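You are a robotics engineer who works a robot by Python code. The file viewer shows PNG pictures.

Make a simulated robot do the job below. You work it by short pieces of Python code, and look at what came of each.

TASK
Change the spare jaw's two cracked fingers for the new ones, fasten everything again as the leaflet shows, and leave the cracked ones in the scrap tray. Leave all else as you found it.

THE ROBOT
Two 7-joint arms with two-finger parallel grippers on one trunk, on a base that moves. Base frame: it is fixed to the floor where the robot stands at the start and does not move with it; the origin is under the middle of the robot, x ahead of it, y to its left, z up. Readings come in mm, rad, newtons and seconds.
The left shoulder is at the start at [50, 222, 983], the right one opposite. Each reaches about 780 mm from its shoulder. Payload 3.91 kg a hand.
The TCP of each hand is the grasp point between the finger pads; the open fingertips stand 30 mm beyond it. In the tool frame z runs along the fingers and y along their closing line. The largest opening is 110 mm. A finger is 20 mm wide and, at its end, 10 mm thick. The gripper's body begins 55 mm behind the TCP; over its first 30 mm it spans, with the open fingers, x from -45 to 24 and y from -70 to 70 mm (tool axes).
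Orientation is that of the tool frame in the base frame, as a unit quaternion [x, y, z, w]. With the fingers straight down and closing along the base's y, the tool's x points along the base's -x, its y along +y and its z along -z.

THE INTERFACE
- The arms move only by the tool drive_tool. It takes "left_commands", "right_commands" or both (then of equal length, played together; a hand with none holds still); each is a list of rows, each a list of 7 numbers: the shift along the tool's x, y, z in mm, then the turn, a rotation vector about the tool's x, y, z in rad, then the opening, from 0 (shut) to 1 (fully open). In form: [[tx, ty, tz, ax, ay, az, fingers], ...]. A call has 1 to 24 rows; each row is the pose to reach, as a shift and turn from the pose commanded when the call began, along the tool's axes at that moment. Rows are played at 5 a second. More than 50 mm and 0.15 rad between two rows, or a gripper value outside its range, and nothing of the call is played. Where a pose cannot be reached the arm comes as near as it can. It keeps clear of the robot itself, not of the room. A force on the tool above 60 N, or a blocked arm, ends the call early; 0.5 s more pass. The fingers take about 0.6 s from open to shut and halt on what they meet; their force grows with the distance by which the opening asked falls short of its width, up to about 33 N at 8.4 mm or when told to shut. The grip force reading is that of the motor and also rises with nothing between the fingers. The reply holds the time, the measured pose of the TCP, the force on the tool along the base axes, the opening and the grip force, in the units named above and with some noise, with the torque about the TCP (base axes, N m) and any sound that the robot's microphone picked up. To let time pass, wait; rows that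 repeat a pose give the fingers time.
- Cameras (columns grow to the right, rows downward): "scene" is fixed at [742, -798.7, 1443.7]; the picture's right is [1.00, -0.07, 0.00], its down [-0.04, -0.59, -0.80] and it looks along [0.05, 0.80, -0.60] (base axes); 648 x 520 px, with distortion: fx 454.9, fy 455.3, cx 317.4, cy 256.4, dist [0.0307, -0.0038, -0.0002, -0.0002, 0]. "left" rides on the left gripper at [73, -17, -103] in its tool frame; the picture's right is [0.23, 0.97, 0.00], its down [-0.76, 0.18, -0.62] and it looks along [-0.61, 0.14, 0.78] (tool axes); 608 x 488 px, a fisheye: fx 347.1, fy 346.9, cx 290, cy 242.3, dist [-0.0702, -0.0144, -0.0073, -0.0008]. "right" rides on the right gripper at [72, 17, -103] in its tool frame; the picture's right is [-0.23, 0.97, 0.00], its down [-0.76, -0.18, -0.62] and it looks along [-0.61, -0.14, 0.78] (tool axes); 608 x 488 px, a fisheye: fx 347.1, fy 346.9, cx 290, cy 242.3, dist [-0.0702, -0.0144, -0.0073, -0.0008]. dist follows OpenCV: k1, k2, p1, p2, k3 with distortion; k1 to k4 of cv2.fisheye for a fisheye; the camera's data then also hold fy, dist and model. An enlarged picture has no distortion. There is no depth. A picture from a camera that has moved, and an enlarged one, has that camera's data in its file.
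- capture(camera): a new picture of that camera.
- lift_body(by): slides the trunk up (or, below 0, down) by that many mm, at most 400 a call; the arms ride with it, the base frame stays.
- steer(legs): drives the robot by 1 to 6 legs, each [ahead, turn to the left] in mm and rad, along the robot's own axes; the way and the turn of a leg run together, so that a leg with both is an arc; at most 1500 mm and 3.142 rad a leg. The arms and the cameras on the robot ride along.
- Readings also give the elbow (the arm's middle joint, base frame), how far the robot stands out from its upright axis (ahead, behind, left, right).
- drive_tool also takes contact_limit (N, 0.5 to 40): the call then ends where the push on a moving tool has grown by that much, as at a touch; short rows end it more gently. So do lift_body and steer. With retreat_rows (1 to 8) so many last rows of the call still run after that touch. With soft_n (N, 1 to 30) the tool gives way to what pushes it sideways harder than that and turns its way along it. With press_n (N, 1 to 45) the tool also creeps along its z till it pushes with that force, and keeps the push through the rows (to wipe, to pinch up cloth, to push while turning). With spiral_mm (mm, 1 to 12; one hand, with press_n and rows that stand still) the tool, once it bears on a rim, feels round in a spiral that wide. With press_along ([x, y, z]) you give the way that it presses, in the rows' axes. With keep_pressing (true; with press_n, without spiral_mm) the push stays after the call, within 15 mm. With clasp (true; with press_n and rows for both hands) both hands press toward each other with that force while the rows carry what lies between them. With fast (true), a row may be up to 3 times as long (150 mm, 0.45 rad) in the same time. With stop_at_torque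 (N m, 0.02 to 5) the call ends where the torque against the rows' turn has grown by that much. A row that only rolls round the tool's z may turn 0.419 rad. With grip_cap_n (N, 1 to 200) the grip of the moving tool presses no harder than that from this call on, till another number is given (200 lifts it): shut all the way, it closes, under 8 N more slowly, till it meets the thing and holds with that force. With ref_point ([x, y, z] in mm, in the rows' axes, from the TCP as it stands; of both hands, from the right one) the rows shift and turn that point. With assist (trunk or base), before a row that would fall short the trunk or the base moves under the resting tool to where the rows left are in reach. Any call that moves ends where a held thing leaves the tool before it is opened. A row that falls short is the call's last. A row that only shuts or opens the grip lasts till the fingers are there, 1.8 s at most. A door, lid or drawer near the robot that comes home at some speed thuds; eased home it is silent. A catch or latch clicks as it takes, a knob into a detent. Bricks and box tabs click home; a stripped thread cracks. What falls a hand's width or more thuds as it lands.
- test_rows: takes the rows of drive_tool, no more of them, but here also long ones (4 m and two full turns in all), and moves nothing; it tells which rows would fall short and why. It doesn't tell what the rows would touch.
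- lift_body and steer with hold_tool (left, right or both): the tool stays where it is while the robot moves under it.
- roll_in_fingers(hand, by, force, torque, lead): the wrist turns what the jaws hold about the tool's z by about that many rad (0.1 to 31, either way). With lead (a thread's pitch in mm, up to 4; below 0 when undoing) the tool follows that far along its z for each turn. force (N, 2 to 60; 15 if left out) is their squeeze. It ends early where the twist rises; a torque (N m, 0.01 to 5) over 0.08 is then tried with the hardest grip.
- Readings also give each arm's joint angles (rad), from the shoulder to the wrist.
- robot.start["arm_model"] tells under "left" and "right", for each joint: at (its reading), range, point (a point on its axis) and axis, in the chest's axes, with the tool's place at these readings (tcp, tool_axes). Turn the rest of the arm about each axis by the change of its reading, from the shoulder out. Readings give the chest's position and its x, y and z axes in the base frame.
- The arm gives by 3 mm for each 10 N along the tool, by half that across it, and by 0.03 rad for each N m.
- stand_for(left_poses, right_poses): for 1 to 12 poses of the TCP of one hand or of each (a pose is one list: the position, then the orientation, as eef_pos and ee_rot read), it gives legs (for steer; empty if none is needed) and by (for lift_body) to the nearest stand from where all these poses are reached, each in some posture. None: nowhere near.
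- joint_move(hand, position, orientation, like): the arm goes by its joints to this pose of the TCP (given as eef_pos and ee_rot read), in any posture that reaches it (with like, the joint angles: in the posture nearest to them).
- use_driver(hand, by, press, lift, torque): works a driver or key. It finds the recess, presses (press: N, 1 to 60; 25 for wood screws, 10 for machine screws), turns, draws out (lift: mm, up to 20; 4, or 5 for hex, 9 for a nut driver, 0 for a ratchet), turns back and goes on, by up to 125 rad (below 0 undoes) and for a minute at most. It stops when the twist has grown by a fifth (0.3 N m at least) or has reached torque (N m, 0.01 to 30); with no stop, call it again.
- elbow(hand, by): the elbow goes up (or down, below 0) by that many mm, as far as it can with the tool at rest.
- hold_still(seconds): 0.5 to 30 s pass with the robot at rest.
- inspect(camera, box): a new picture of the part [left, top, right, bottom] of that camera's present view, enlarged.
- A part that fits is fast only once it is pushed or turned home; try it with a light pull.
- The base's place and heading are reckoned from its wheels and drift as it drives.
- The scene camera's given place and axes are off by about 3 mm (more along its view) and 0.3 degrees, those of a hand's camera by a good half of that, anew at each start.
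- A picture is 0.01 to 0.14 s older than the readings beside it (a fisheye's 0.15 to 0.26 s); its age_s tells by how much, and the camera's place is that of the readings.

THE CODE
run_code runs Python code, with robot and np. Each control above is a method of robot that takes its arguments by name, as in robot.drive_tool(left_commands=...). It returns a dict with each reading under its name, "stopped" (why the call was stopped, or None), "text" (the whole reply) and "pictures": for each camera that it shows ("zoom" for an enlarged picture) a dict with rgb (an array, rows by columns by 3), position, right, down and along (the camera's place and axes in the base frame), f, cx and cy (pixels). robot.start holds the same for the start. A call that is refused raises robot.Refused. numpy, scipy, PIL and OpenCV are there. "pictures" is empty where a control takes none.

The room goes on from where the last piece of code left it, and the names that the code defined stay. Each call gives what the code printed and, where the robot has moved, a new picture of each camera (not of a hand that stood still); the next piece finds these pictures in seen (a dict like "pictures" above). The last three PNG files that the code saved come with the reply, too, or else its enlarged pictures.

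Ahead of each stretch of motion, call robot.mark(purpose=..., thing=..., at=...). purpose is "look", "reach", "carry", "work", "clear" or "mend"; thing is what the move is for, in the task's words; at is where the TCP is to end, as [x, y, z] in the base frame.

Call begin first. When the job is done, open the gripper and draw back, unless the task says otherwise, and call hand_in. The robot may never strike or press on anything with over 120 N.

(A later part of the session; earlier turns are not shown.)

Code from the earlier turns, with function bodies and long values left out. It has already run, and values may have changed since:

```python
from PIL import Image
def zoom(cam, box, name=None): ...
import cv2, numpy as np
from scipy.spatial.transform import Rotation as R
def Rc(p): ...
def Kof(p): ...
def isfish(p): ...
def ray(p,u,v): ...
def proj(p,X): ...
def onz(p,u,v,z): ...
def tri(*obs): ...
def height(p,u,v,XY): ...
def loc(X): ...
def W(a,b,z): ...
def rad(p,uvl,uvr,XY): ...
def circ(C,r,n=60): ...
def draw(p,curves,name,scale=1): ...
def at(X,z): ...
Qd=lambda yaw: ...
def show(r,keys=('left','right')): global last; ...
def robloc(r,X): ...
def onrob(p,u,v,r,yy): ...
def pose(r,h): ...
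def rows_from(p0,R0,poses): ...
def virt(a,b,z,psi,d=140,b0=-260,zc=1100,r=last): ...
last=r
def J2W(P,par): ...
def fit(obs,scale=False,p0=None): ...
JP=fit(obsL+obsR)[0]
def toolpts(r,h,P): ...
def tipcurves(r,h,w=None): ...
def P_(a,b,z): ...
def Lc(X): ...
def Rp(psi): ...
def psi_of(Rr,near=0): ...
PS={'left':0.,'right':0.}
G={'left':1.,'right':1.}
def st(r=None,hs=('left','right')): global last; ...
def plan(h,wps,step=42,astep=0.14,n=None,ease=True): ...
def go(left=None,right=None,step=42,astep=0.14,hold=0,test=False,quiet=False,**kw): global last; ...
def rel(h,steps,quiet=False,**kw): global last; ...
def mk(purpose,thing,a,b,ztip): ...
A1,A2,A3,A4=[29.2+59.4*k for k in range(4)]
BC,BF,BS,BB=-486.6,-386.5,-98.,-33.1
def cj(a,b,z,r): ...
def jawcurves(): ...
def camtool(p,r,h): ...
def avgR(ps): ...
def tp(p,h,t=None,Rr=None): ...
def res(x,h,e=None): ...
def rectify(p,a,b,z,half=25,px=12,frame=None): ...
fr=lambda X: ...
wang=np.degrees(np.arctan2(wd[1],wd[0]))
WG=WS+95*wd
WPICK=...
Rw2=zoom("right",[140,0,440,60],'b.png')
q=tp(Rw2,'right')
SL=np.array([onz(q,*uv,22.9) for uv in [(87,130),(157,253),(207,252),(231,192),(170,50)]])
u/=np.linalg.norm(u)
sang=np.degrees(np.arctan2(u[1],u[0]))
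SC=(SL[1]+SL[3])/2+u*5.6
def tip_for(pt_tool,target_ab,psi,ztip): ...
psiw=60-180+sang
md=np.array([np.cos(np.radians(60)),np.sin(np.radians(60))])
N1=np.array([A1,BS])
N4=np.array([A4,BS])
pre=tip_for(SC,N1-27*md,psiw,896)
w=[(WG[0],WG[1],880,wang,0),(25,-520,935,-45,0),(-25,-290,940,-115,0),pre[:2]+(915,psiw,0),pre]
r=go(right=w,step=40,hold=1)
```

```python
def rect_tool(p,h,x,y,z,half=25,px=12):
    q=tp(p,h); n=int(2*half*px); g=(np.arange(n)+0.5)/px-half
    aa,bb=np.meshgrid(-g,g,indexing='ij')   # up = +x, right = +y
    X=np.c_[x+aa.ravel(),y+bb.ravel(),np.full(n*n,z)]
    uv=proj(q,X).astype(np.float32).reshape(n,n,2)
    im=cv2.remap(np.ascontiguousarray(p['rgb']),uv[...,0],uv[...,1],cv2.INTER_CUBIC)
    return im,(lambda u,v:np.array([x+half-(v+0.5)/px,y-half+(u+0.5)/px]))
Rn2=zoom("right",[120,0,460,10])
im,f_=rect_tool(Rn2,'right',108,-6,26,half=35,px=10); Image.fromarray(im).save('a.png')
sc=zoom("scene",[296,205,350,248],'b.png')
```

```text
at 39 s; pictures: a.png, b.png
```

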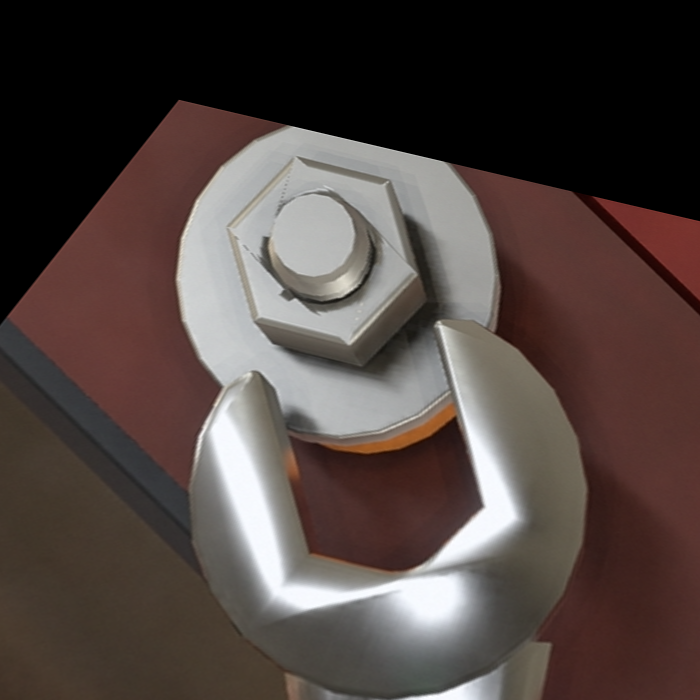

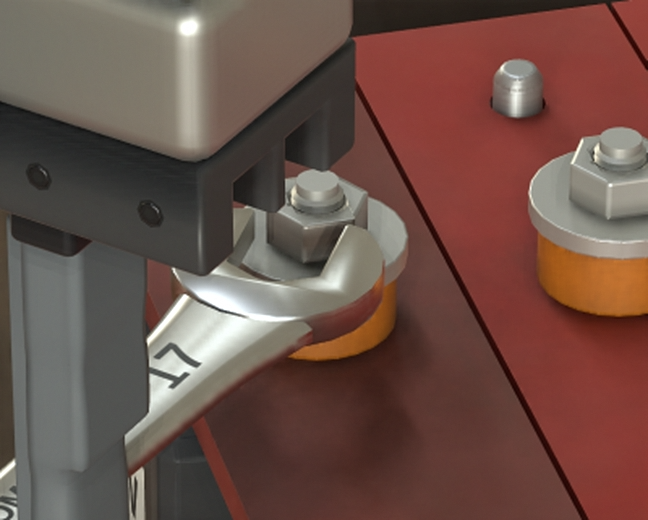

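```python
def trel(h,rows,quiet=False,**kw):
    """rows in tool axes: (x,y,z,rz,width)"""
    global last
    rr=[[float(s[0]),float(s[1]),float(s[2]),0,0,float(s[3]),float(s[4]/110)] for s in rows]
    r=robot.drive_tool(**{h+'_commands':rr},**kw); G[h]=rr[-1][6]; last=r
    if not quiet or r['stopped']: st(r,[h])
    heard(r); return r
def heard(r):
    for l in r['text'].split('\n'):
        if 'heard' in l: print(l)
mk("work","wrench onto the near nut",-37,-166,894.5)
r=trel('right',[(u[0]*s,u[1]*s,2.0,0,0) for s in (4,8,12,16,20,23.3)],contact_limit=8)
r=robot.hold_still(seconds=0.5); st(r,['right'])
Rn2=zoom("right",[140,0,440,40])
im,f_=rect_tool(Rn2,'right',100,-4,23.5,half=30,px=10); Image.fromarray(im).save('a.png')
sc=zoom("scene",[296,205,350,248],'b.png')
```

```text
t 40.6 stopped: None
 right: tcp [ -36.93 -168.11  925.35] tip [ -36.93 -168.11  895.35] psi -135.91 lean(mrad) [0. 0.] F [ 0.7 -0.1 -1.1] T [ 0.    0.   -0.02] w 16.9 g 33.4 j [2.04, -0.11, -1.95, 1.69, -1.12, 1.13, 0.82]
t 41.1 stopped: None
 right: tcp [ -36.95 -168.21  924.85] tip [ -36.95 -168.21  894.85] psi -135.91 lean(mrad) [0. 0.] F [ 0.3 -0.4 -1. ] T [ 0.07 -0.   -0.01] w 16.9 g 33.5 j [2.04, -0.11, -1.95, 1.69, -1.12, 1.13, 0.83]
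at 41 s; pictures: scene, right, a.png, b.png
```

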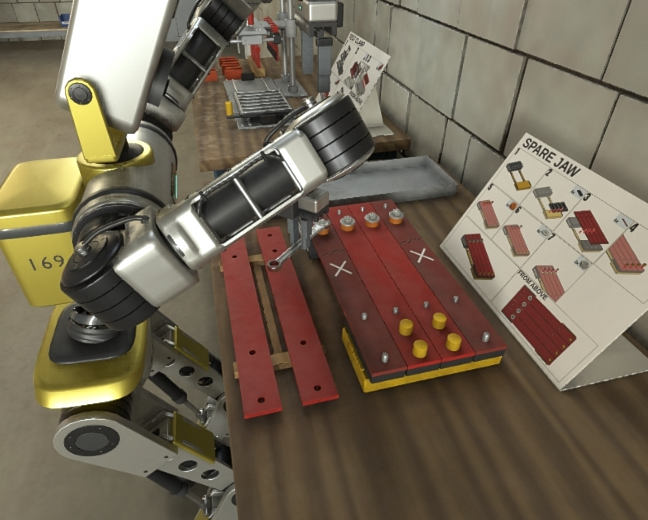

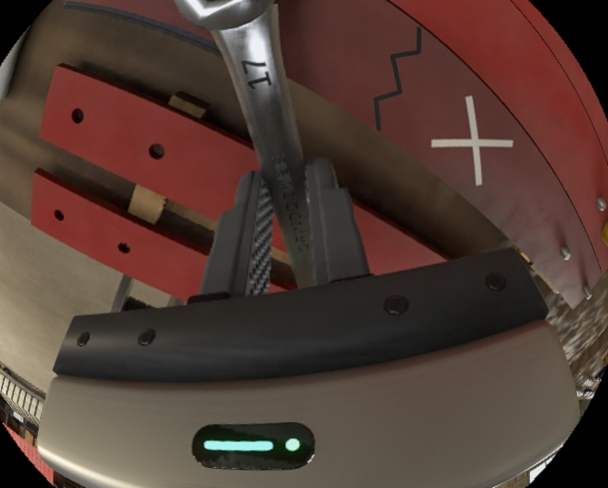

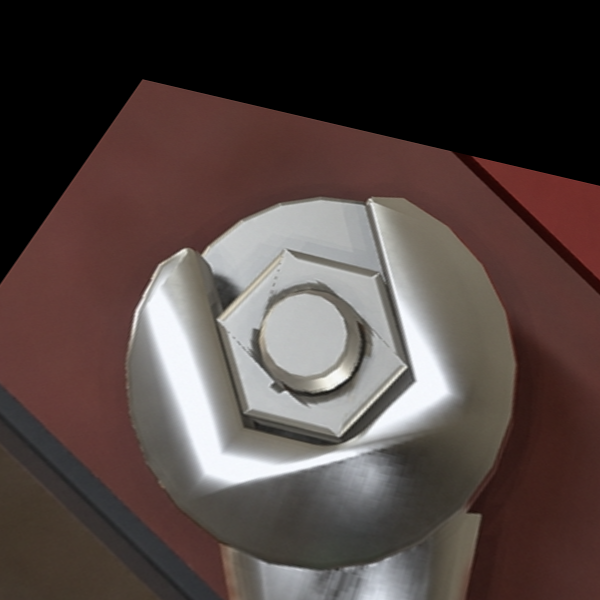

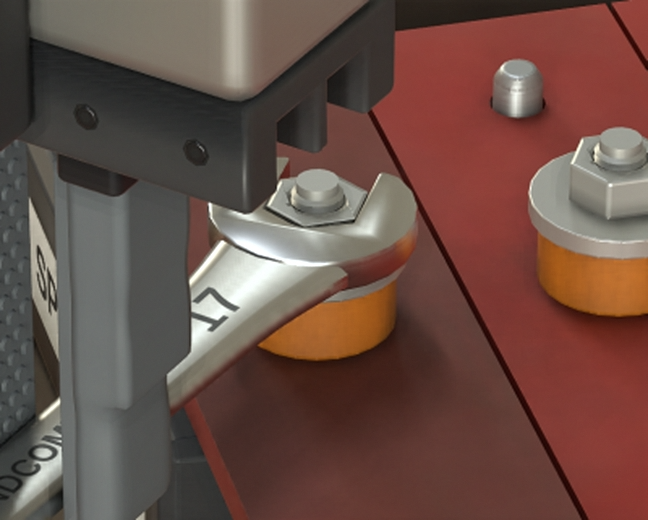

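```python
NC=np.array([95.2,-2.3,26.])
def nut_torque(r,h='right'):
    p,Rr=pose(r,h); rv=Rr.apply(NC); F=np.array(r[h+'_force']); T=np.array(r[h+'_ft_torque'])
    return (T-np.cross(rv/1000,F))[2]
def wturn(degs,**kw):
    global last
    rows=[[0,0,0,0,0,float(-np.radians(d)),0] for d in degs]
    r=robot.drive_tool(right_commands=rows,ref_point=[float(x) for x in NC],**kw); last=r
    p,Rr=pose(r,'right'); PS['right']=psi_of(Rr,PS['right'])
    print(f"psi {PS['right']:.1f} torque {nut_torque(r):.2f} F {r['right_force']} T {r['right_ft_torque']} w {r['right_width']} slot {Lc(p+Rr.apply(NC)).round(1)} {r['stopped']}"); heard(r); return r
mk("work","near nut, loosening with the wrench",0,-188,894.5)
tq=[]
for i in range(4):
    r=wturn([1.5,3]); tq.append(nut_torque(r))
    if r['stopped'] or abs(tq[-1])>2.6: break
Rn2=zoom("right",[140,0,440,40])
im,f_=rect_tool(Rn2,'right',100,-4,23.5,half=30,px=10); Image.fromarray(im).save('a.png')
sc=zoom("scene",[296,195,420,260],'b.png')
```

```text
psi -133.1 torque 0.01 F [0.2, -0.5, -1.9] T [0.01, -0.02, -0.03] w 16.9 slot [ 29.8 -98.9 898.5] None
psi -130.1 torque -0.06 F [0.1, 1.4, -2.8] T [-0.12, 0.06, -0.01] w 16.9 slot [ 29.8 -99.7 899.3] None
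psi -126.9 torque -0.07 F [0.0, 2.4, -1.8] T [-0.02, 0.04, 0.03] w 16.9 slot [  29.6 -100.3  898.5] None
psi -123.9 torque -0.21 F [-0.5, 1.5, -2.0] T [-0.06, -0.01, -0.11] w 16.9 slot [ 29.2 -99.3 901. ] None
at 44 s; pictures: scene, right, a.png, b.png
```

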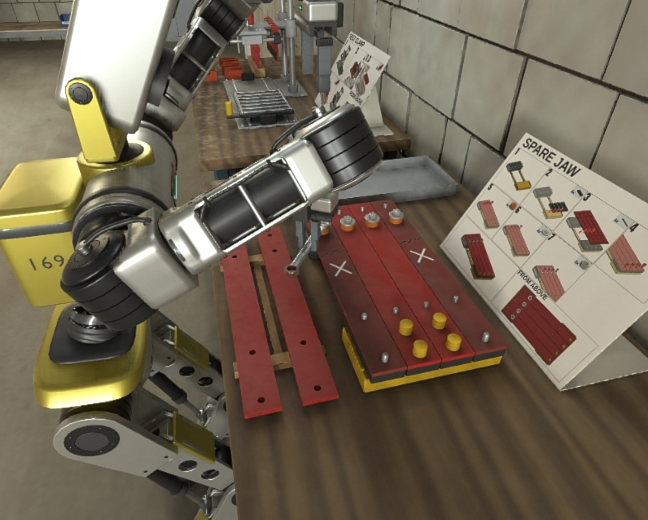

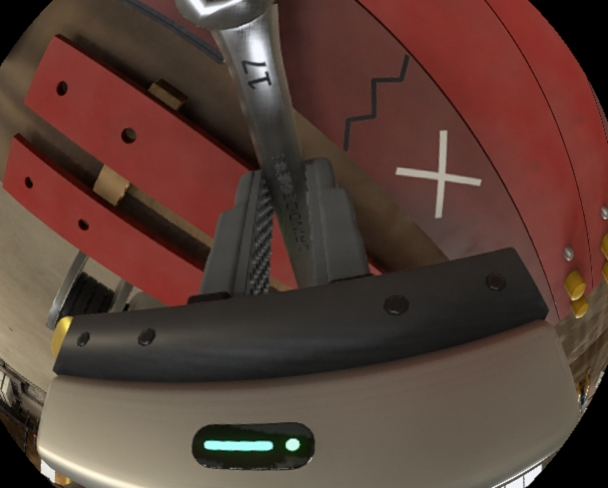

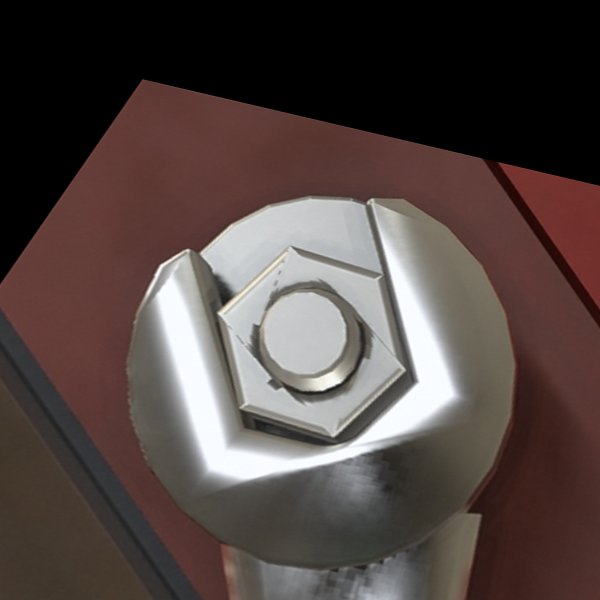

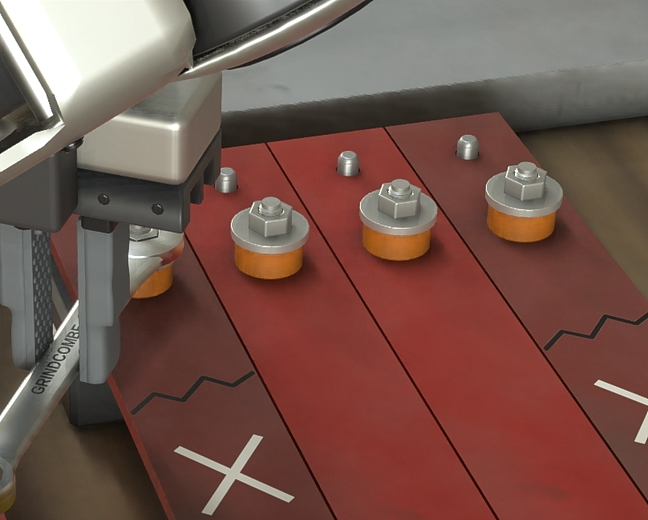

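```python
r=wturn([4,9,14,19,24,28,30,30],stop_at_torque=2.0)
Rn2=zoom("right",[140,0,440,40])
im,f_=rect_tool(Rn2,'right',100,-4,23.5,half=30,px=10); Image.fromarray(im).save('a.png')
if not r['stopped']:
    mk("clear","wrench off the near nut",0,-215,905)
    r=trel('right',[(-u[0]*s,-u[1]*s,z,0,0) for s,z in ((6,0),(15,0),(26,-3))],quiet=True)
    pre=tip_for(SC,N4-25*md,psiw,896)
    mk("carry","wrench to the far nut",*pre[:3])
    p_=Lc(toolpts(last,'right',[0,0,30])[0])
    r=go(right=[(p_[0]+15,p_[1]-8,915,PS['right']-3,0),(pre[0]-15,pre[1]-12,915,psiw+5,0),pre],step=30,hold=2)
    Rn2=zoom("right",[120,0,460,10])
    im,f_=rect_tool(Rn2,'right',108,-6,26,half=35,px=10); Image.fromarray(im).save('b.png')
```

```text
psi -94.1 torque -0.04 F [0.6, 1.1, -1.4] T [0.01, -0.04, -0.11] w 16.9 slot [  29.4 -100.8  900.5] None
t 48.9 stopped: None
 right: tcp [ 128.31 -185.13  923.25] tip [ 128.23 -185.09  893.25] psi -135.91 lean(mrad) [-2.5  1.3] F [ 0.1  0.6 -1.7] T [-0.02  0.01  0.  ] w 16.9 g 33.3 j [1.82, -0.15, -1.99, 1.0, -1.11, 1.34, 0.27]
at 49 s; pictures: scene, right, a.png, b.png
```

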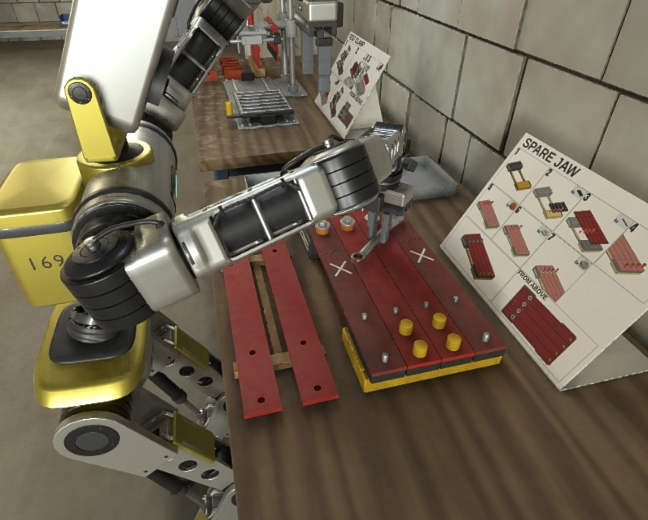

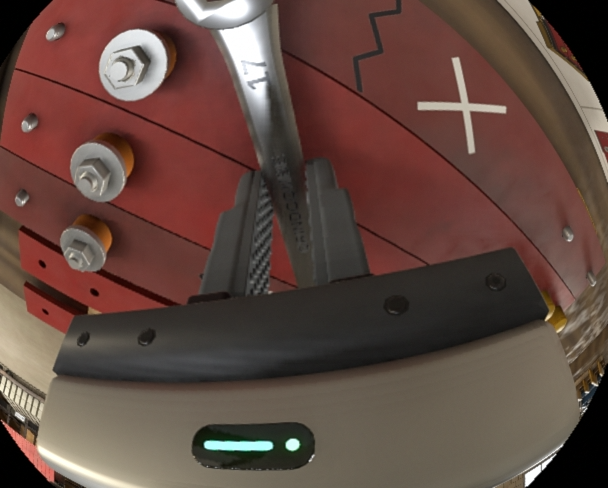

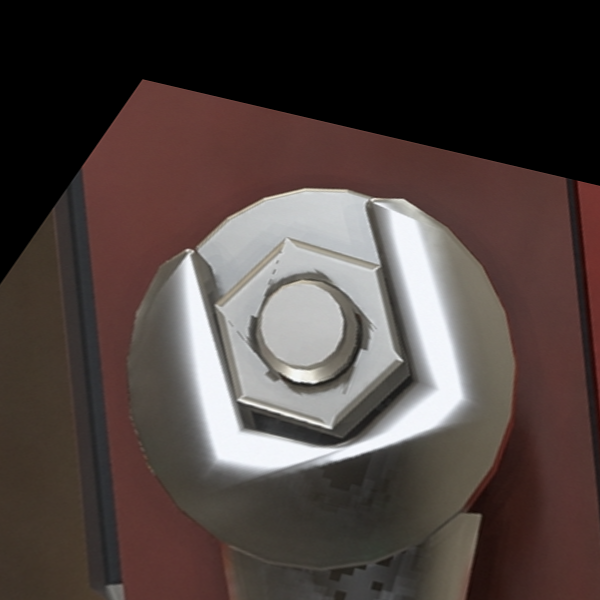

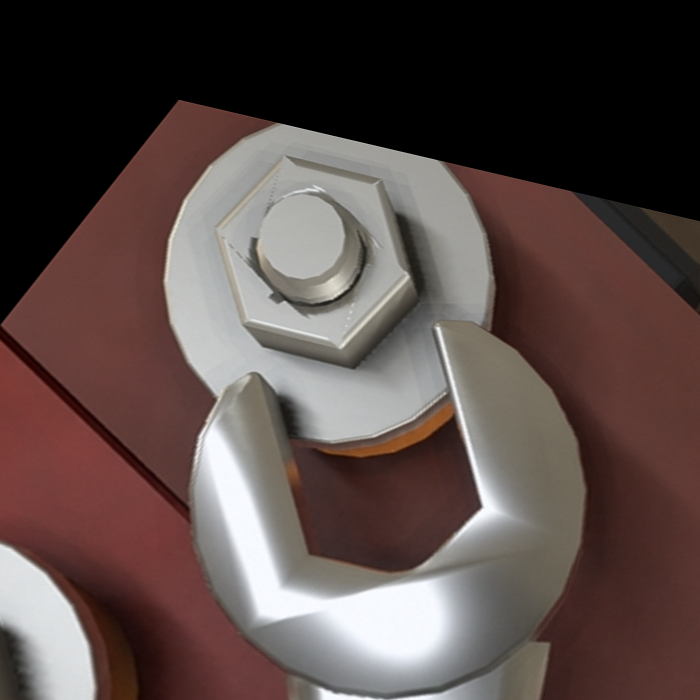

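```python
v=np.array([-u[1],u[0]])
mk("work","wrench onto the far nut",141,-166,894.5)
r=trel('right',[(u[0]*s-0.7*v[0],u[1]*s-0.7*v[1],-0.8,0,0) for s in (4,8,12,16,20,22.7)],contact_limit=8)
Rn2=zoom("right",[140,0,440,40])
im,f_=rect_tool(Rn2,'right',100,-4,23.5,half=30,px=10); Image.fromarray(im).save('a.png')
if not r['stopped']:
    mk("work","far nut, loosening with the wrench",195,-192,894.5)
    r=wturn([2,4,6,8,10,12,15,19,24,29,34,39,42],stop_at_torque=0.35)
    Rn2=zoom("right",[140,0,440,40])
    im,f_=rect_tool(Rn2,'right',100,-4,23.5,half=30,px=10); Image.fromarray(im).save('b.png')
```

```text
t 50.1 stopped: stopped in row 4 (right hand): the force on the tool changed by as much as was asked; the commanded pose now lies on the row's line, as far along as the tool got
 right: tcp [ 129.86 -181.76  925.05] tip [ 129.75 -181.79  895.05] psi -136.12 lean(mrad) [-3.8 -1.1] F [-1.8 -3.  -0.5] T [-0.01 -0.08 -0.15] w 16.9 g 32.4 j [1.81, -0.17, -1.98, 0.96, -1.1, 1.36, 0.26]
at 50 s; pictures: scene, right, a.png
```

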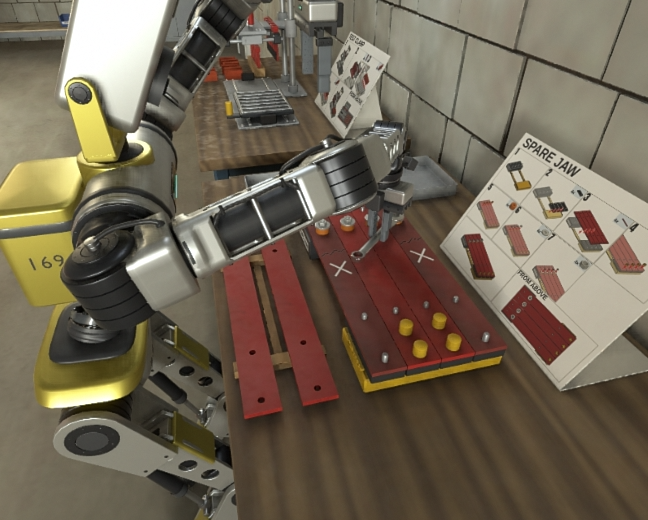

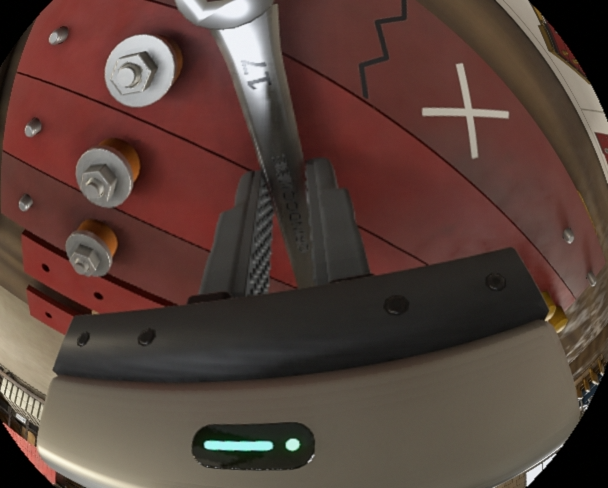

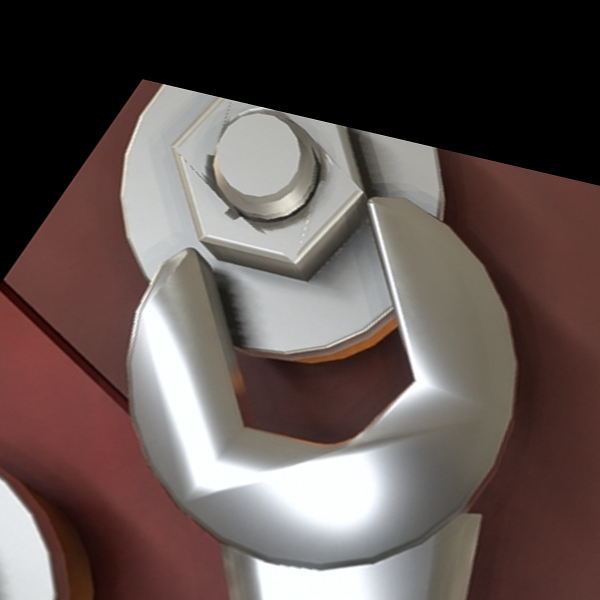

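```python
mk("mend","wrench onto the far nut",141,-166,894.5)
r=trel('right',[(u[0]*s+l*v[0],u[1]*s+l*v[1],0,0,0) for s,l in ((-1,0.9),(2,0.9),(5,0.8),(9,0.6),(13,0.5),(17.5,0.5))],contact_limit=8)
Rn2=zoom("right",[140,0,440,40])
im,f_=rect_tool(Rn2,'right',100,-4,23.5,half=30,px=10); Image.fromarray(im).save('a.png')
```

```text
t 51.4 stopped: stopped in row 4 (right hand): the force on the tool changed by as much as was asked; the commanded pose now lies on the row's line, as far along as the tool got
 right: tcp [ 130.93 -180.43  926.35] tip [ 130.84 -180.34  896.35] psi -135.86 lean(mrad) [-3.1  3.3] F [-0.4 -0.9 -1.4] T [ 0.    0.01 -0.01] w 16.9 g 33.0 j [1.81, -0.17, -1.98, 0.96, -1.1, 1.36, 0.25]
at 51 s; pictures: scene, a.png
```

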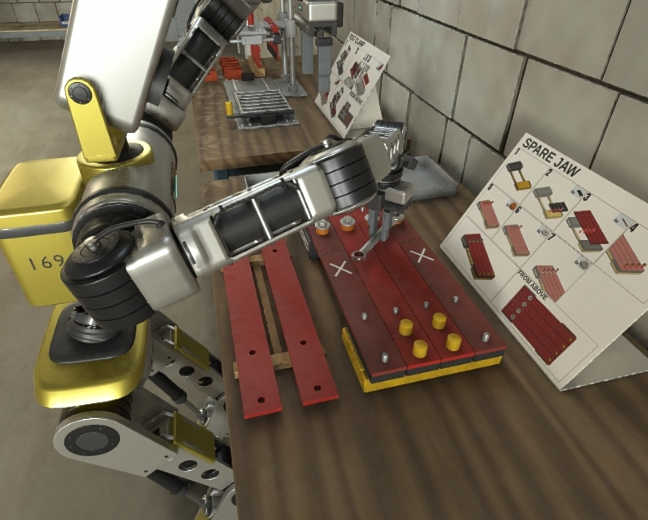

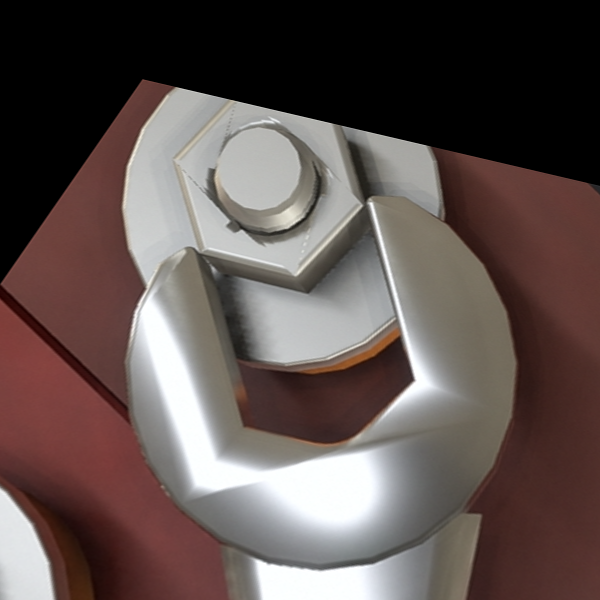

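```python
r=trel('right',[(u[0]*s+l*v[0],u[1]*s+l*v[1],1.2,0,0) for s,l in ((0,-0.9),(2,-1.0),(5,-0.9),(9,-0.6),(13,-0.4),(16.5,-0.4))],contact_limit=8)
Rn2=zoom("right",[140,0,440,40])
im,f_=rect_tool(Rn2,'right',100,-4,23.5,half=30,px=10); Image.fromarray(im).save('a.png')
```

```text
t 53.1 stopped: None
 right: tcp [ 139.4  -166.98  924.75] tip [ 139.4  -166.98  894.75] psi -135.86 lean(mrad) [0. 0.] F [ 0.3 -0.8 -1.1] T [-0.03 -0.01 -0.08] w 16.9 g 32.9 j [1.78, -0.24, -1.98, 0.83, -1.1, 1.39, 0.21]
at 53 s; pictures: scene, right, a.png
```

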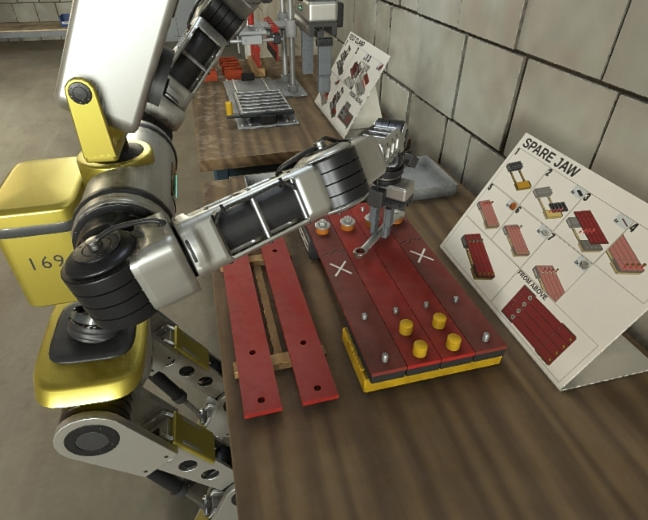

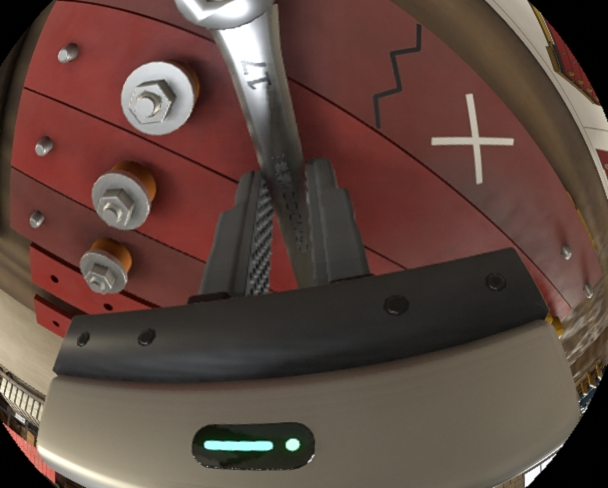

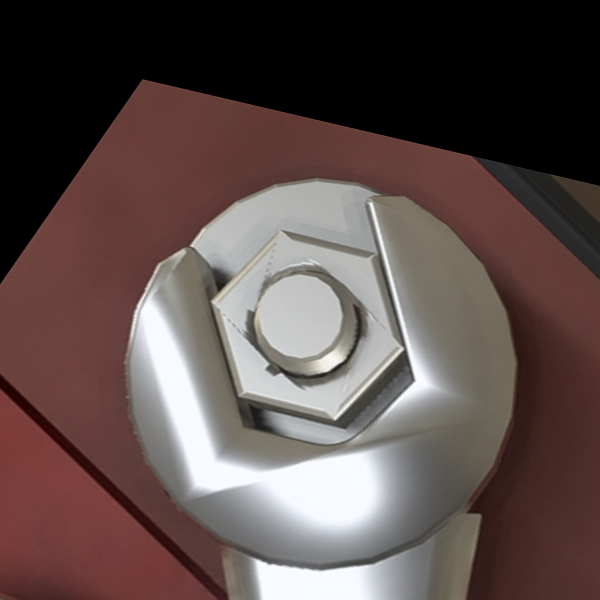

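```python
NC=np.array([97.2,-3.0,26.])
mk("work","far nut, loosening with the wrench",195,-192,894.5)
r=wturn([1.5,3,4.5,6,8,10,12,15,19,24,29,34,39,42],stop_at_torque=0.4)
Rn2=zoom("right",[140,0,440,40])
im,f_=rect_tool(Rn2,'right',100,-4,23.5,half=30,px=10); Image.fromarray(im).save('a.png')
```

```text
psi -96.8 torque 0.06 F [1.4, 0.6, -0.9] T [-0.05, -0.03, -0.08] w 16.9 slot [206.7 -97.7 900.2] None
at 56 s; pictures: scene, right, a.png
```

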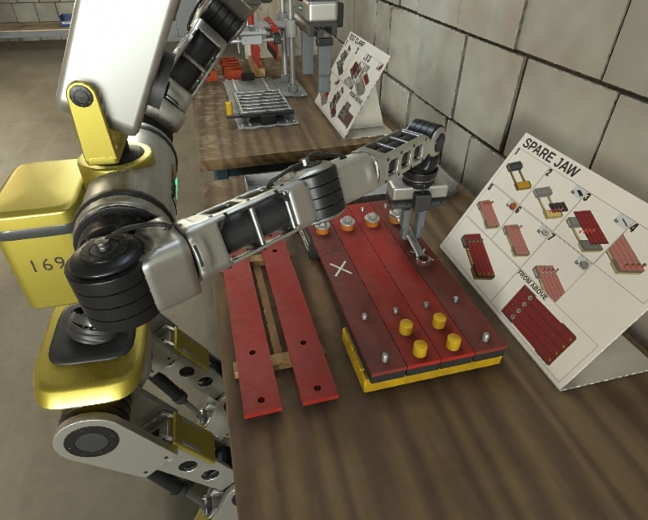

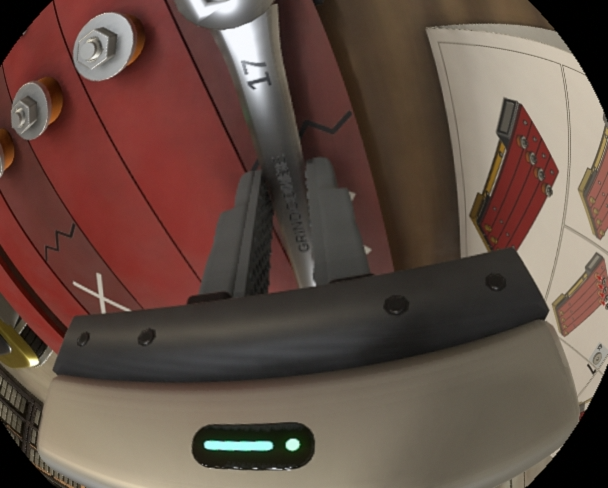

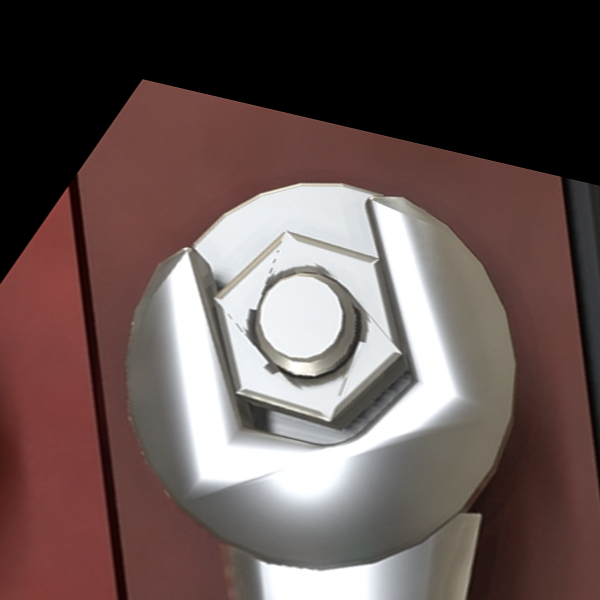

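```python
mk("clear","wrench off the far nut",190,-218,900)
r=trel('right',[(-u[0]*s,-u[1]*s,z,0,0) for s,z in ((6,0),(15,0),(26,-4))],quiet=True)
p_=Lc(toolpts(last,'right',[0,0,30])[0]); wp=WPICK[0]
wr=[(p_[0]-20,p_[1]-50,940,-90,0),(90,-480,945,-45,0),(wp[0],wp[1],880,wang,0),(wp[0],wp[1],826,wang,0)]
wl=[(10,-90,1150,25,100),(A1,BS,1000,80,50),(A1,BS,912,98.5,30)]
go(left=wl,right=wr,test=True)
mk("carry","wrench back to its place",wp[0],wp[1],820)
r=go(left=wl,right=wr,step=42)
r=rel('right',[(0,0,-z,0) for z in (3,5,7,9,11)],contact_limit=2.5)
```

```text
15 rows; every row is in reach
t 60.7 stopped: None
 left: tcp [ 30.46 -98.08 941.85] tip [ 30.51 -98.04 911.85] psi 98.59 lean(mrad) [1.4 1.4] F [0.3 0.6 0. ] T [-0.01 -0.01 -0.02] w 29.6 g 0.1 j [2.19, 0.66, -2.22, 2.0, -1.21, 1.18, -0.31]
 right: tcp [  40.91 -618.32  856.25] tip [  40.88 -618.5   826.25] psi -10.67 lean(mrad) [-1.1 -5.9] F [ 0.1  0.5 -1.2] T [ 0.01 -0.02  0.  ] w 16.9 g 33.4 j [1.76, 1.23, -1.98, 1.84, -1.58, 1.33, -2.37]
t 62.5 stopped: stopped in row 5 (right hand): the force on the tool changed by as much as was asked; the commanded pose now lies on the row's line, as far along as the tool got
 right: tcp [  43.01 -618.01  848.15] tip [  43.08 -618.27  818.15] psi -10.67 lean(mrad) [ 2.4 -8.6] F [0.6 0.3 0.7] T [ 0.   -0.1   0.05] w 16.9 g 32.5 j [1.74, 1.23, -1.99, 1.83, -1.59, 1.31, -2.37]
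at 62 s; pictures: scene, right, left
```

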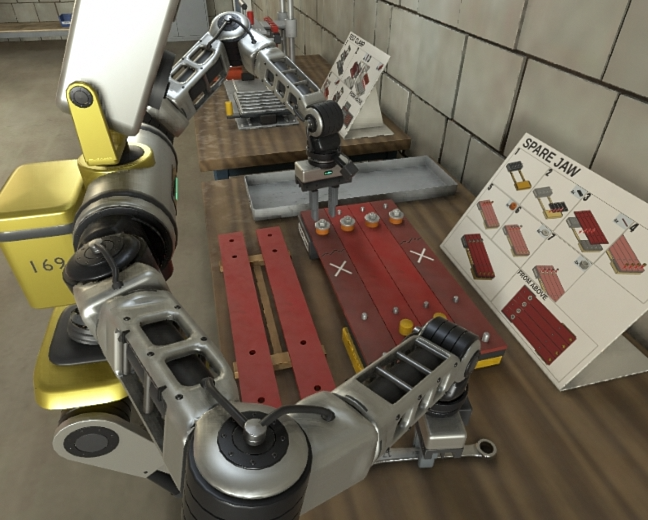

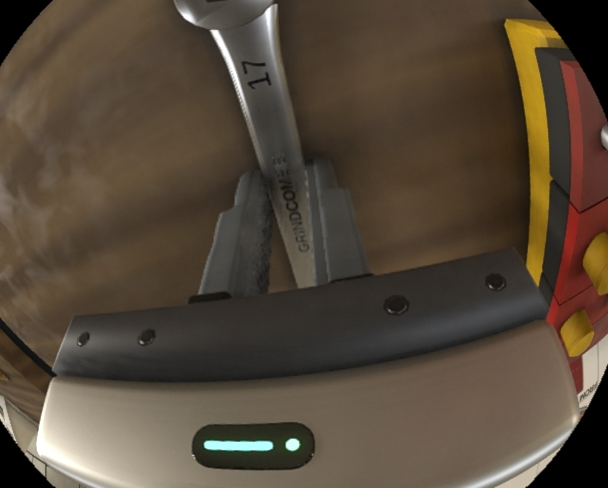

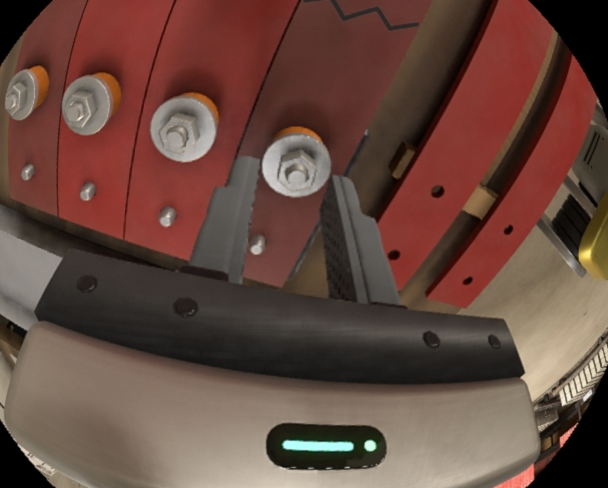

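```python
mk("clear","wrench",A1,-540,925)
r=rel('right',[(0,0,0,34)],quiet=True)
r=go(right=[(42,-618,870,wang,45),(A1+3,-545,925,0,70)],step=35)
Ln=zoom("left",[235,105,355,225]); 
im,f_=rect_tool(Ln,'left',0,0,30+911.85-900.5,half=28,px=10); Image.fromarray(im).save('a.png')
sc=zoom("scene",[296,195,350,245],'b.png')
```

```text
t 64.6 stopped: None
 right: tcp [  33.74 -546.92  954.35] tip [  33.62 -546.91  924.35] psi -0.23 lean(mrad) [-4.   0.4] F [-0.5 -0.  -0.2] T [0.02 0.03 0.01] w 70.0 g 0.2 j [1.93, 1.13, -1.86, 1.96, -1.41, 1.55, -2.33]
at 65 s; pictures: scene, right, a.png, b.png
```

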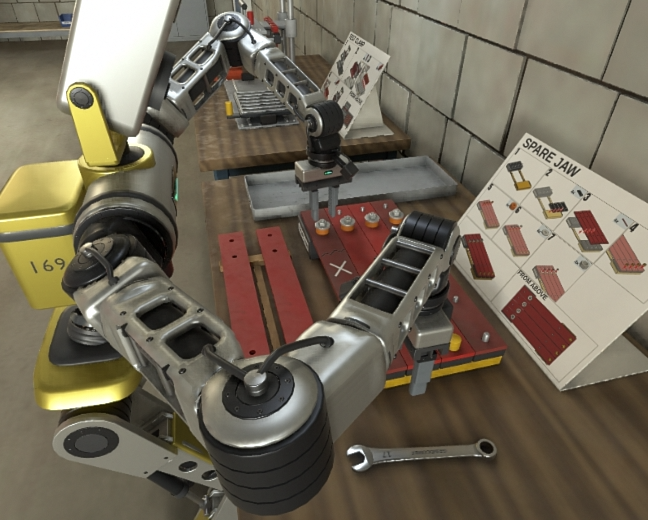

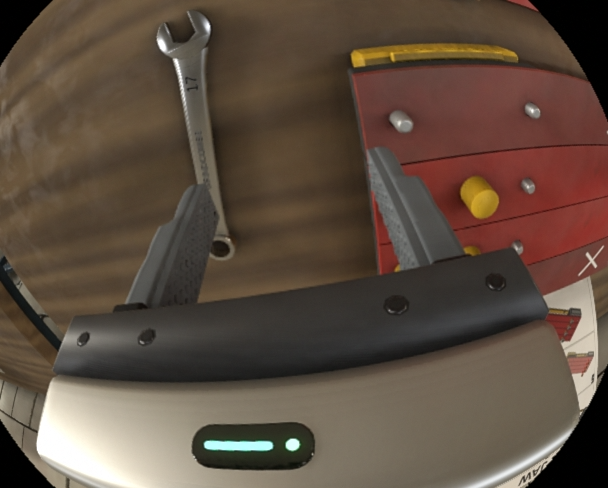

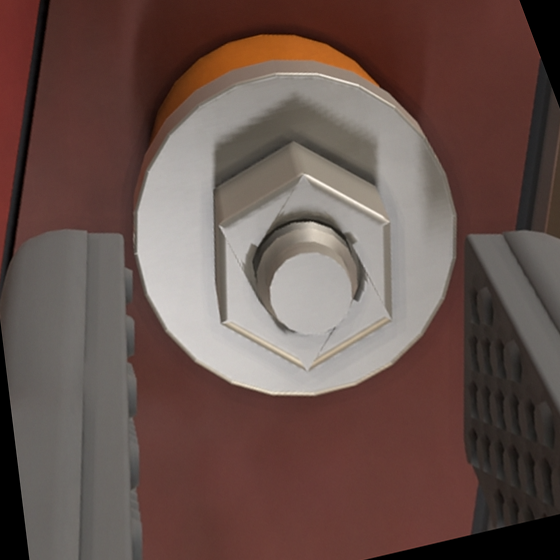

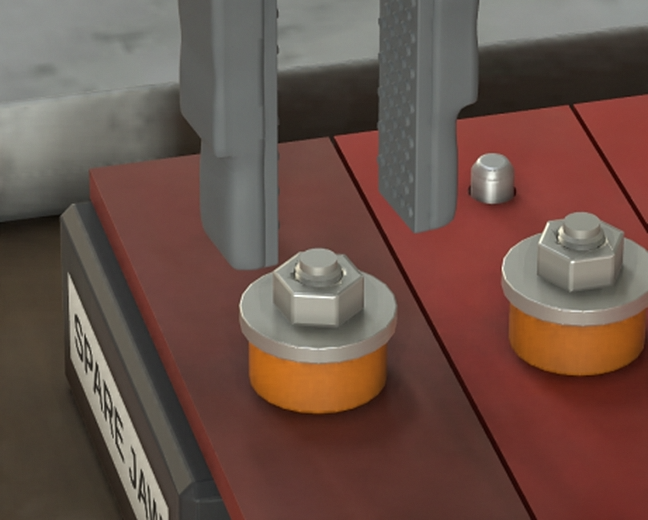

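```python
mk("reach","near nut",A1,BS,894.8)
r=trel('left',[(1.26,2.55,6,0,27),(1.26,2.55,13,0.02,26),(1.26,2.55,16.9,0.02,26),(1.26,2.55,16.9,0.02,26)])
Ln=zoom("left",[235,115,355,235]); 
im,f_=rect_tool(Ln,'left',0,0,23.4,half=25,px=10); Image.fromarray(im).save('a.png')
```

```text
t 65.6 stopped: None
 left: tcp [ 28.34 -99.1  925.65] tip [ 28.51 -99.02 895.65] psi 97.45 lean(mrad) [5.7 2.7] F [0.5 0.4 0.1] T [-0.02 -0.05  0.  ] w 25.9 g 0.0 j [2.14, 0.67, -2.21, 2.01, -1.26, 1.17, -0.3]
at 66 s; pictures: scene, left, a.png
```

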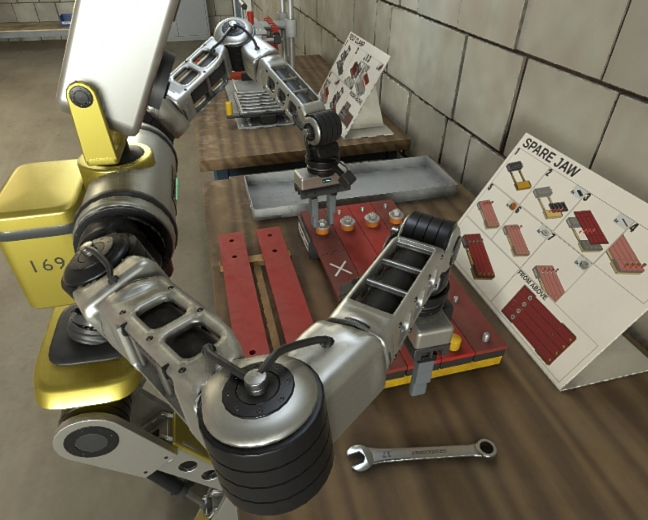

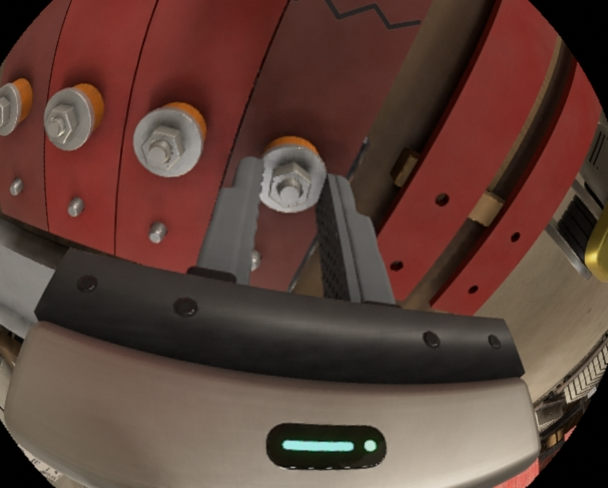

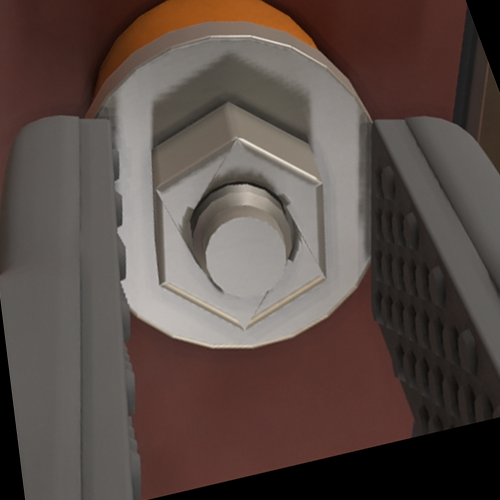

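```python
mk("work","near nut, undoing",A1,BS,902)
r=trel('left',[(0.6,-0.5,0.8,-0.035,22)],quiet=True)
r=robot.roll_in_fingers(hand='left',by=-31,force=15,lead=-1.5); print(r['text']); st(r,['left'])
sc=zoom("scene",[296,195,350,245],'b.png')
Ln=zoom("left",[235,115,355,235],'a.png')
```

```text
time: 135.6
left_eef_pos: [812.2, 66.6, 933.5]
left_ee_rot: [0.64, 0.769, 0.002, -0.005]
left_force: [0.5, 0.1, -0.7]
left_mean force: [0.1, 0.12, 0.12]
left_ft_torque: [0.02, -0.03, -0.02]
left_width: 26.7
left_gripper_force: 0.0
left_joint angles: [1.497, 0.791, -1.417, 2.004, -1.574, 1.695, 2.78]
left_elbow: [646.3, 297.1, 1089.1]
right_eef_pos: [900.5, -373.3, 955.7]
right_ee_rot: [-0.091, 0.996, 0.001, -0.002]
right_force: [0.6, -1.0, 0.0]
right_mean force: [0.14, -0.06, -0.03]
right_ft_torque: [0.02, -0.02, 0.0]
right_width: 70.0
right_gripper_force: 0.0
right_joint angles: [1.929, 1.127, -1.859, 1.96, -1.412, 1.55, -2.334]
right_elbow: [727.5, -601.2, 1151.1]
trunk travel left (down, up): [-346.0, 136.0]
robot x, y, heading: [453.8, -163.2, 0.184]
stands out: [449.0, 293.0, 482.0, 550.0]
chest position: [455.2, -163.9, 1103.8]
chest axes: [[0.9835, 0.181, 0.0], [-0.181, 0.9835, 0.0], [0.0, 0.0, 1.0]]
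fingers rolled: -18.675
strokes: 7
t 135.6 stopped: None
 left: tcp [ 29.37 -98.48 931.95] tip [ 29.27 -98.18 901.95] psi 269.68 lean(mrad) [-3.3 10.3] F [ 0.5  0.  -0.7] T [ 0.01 -0.03 -0.02] w 26.7 g 0.0 j [1.5, 0.79, -1.42, 2.0, -1.57, 1.7, 2.78]
at 136 s; pictures: scene, left, b.png, a.png
```

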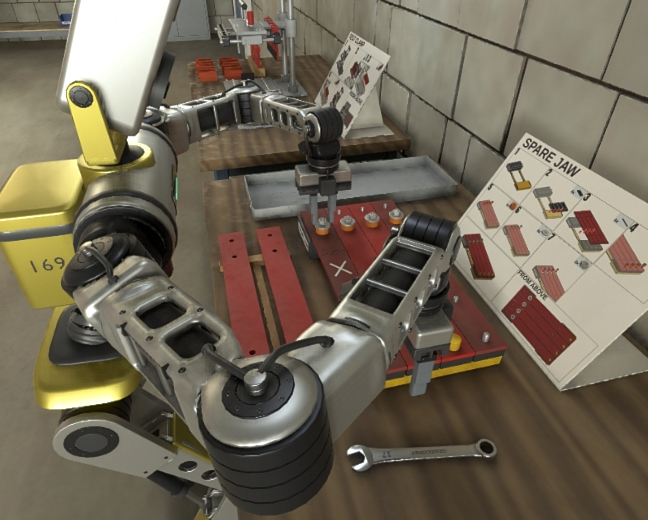

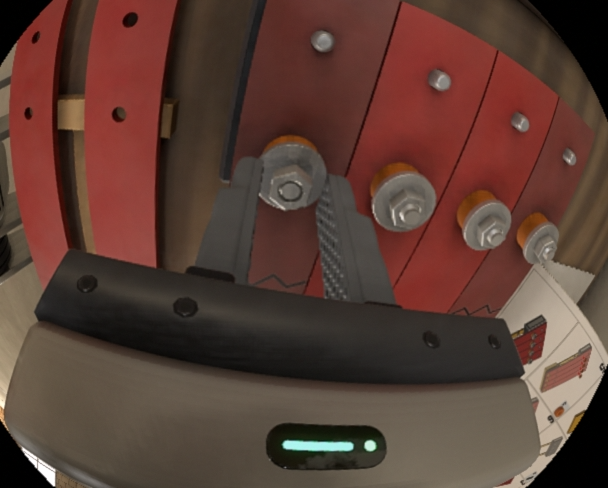

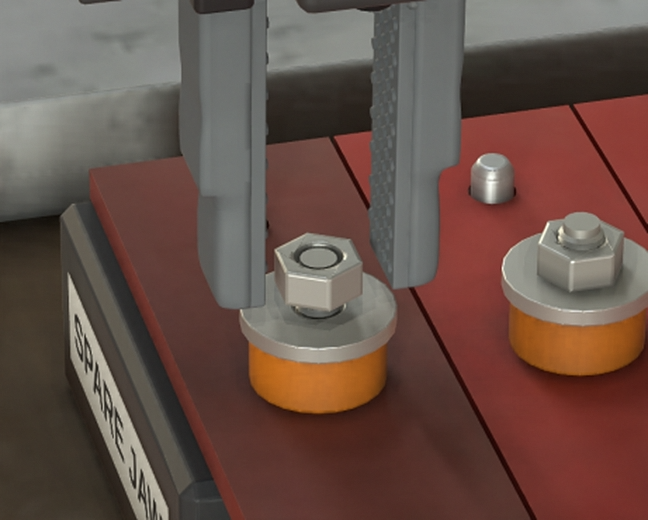

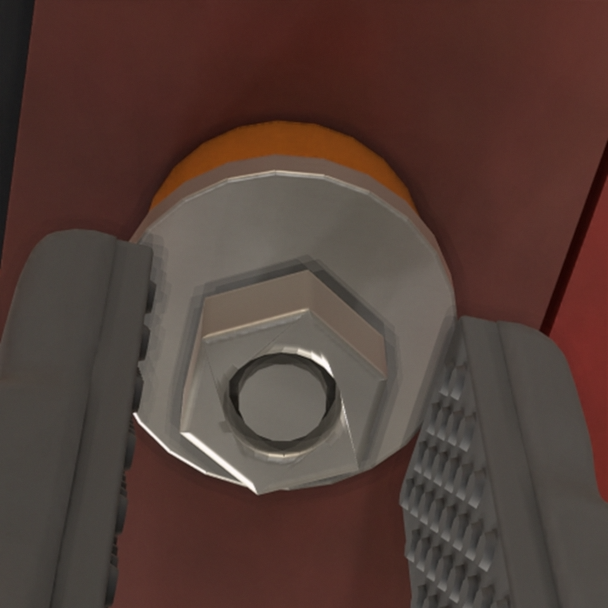

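```python
im,f_=rect_tool(Ln,'left',0,0,26,half=25,px=10); Image.fromarray(im).save('c.png')
r=trel('left',[(0,0,3.0,0,26)],quiet=True)
r=robot.roll_in_fingers(hand='left',by=-31,force=15,lead=-1.5); print(r['text'].split('chest axes')[1]); st(r,['left'])
sc=zoom("scene",[296,195,350,245],'b.png')
Ln=zoom("left",[235,115,355,235],'a.png')
```

```text
: [[0.9835, 0.181, 0.0], [-0.181, 0.9835, 0.0], [0.0, 0.0, 1.0]]
fingers rolled: -6.109
strokes: 3
stopped: it has come off its thread and is still held
t 163.6 stopped: it has come off its thread and is still held
 left: tcp [ 29.32 -99.29 934.55] tip [ 29.03 -98.98 904.55] psi 260.02 lean(mrad) [-9.6 10.4] F [-0.3 -0.4  0. ] T [-0.    0.03  0.02] w 16.2 g 12.9 j [1.4, 0.77, -1.28, 2.0, -1.61, 1.78, 2.61]
at 164 s; pictures: scene, left, c.png, b.png, a.png
```

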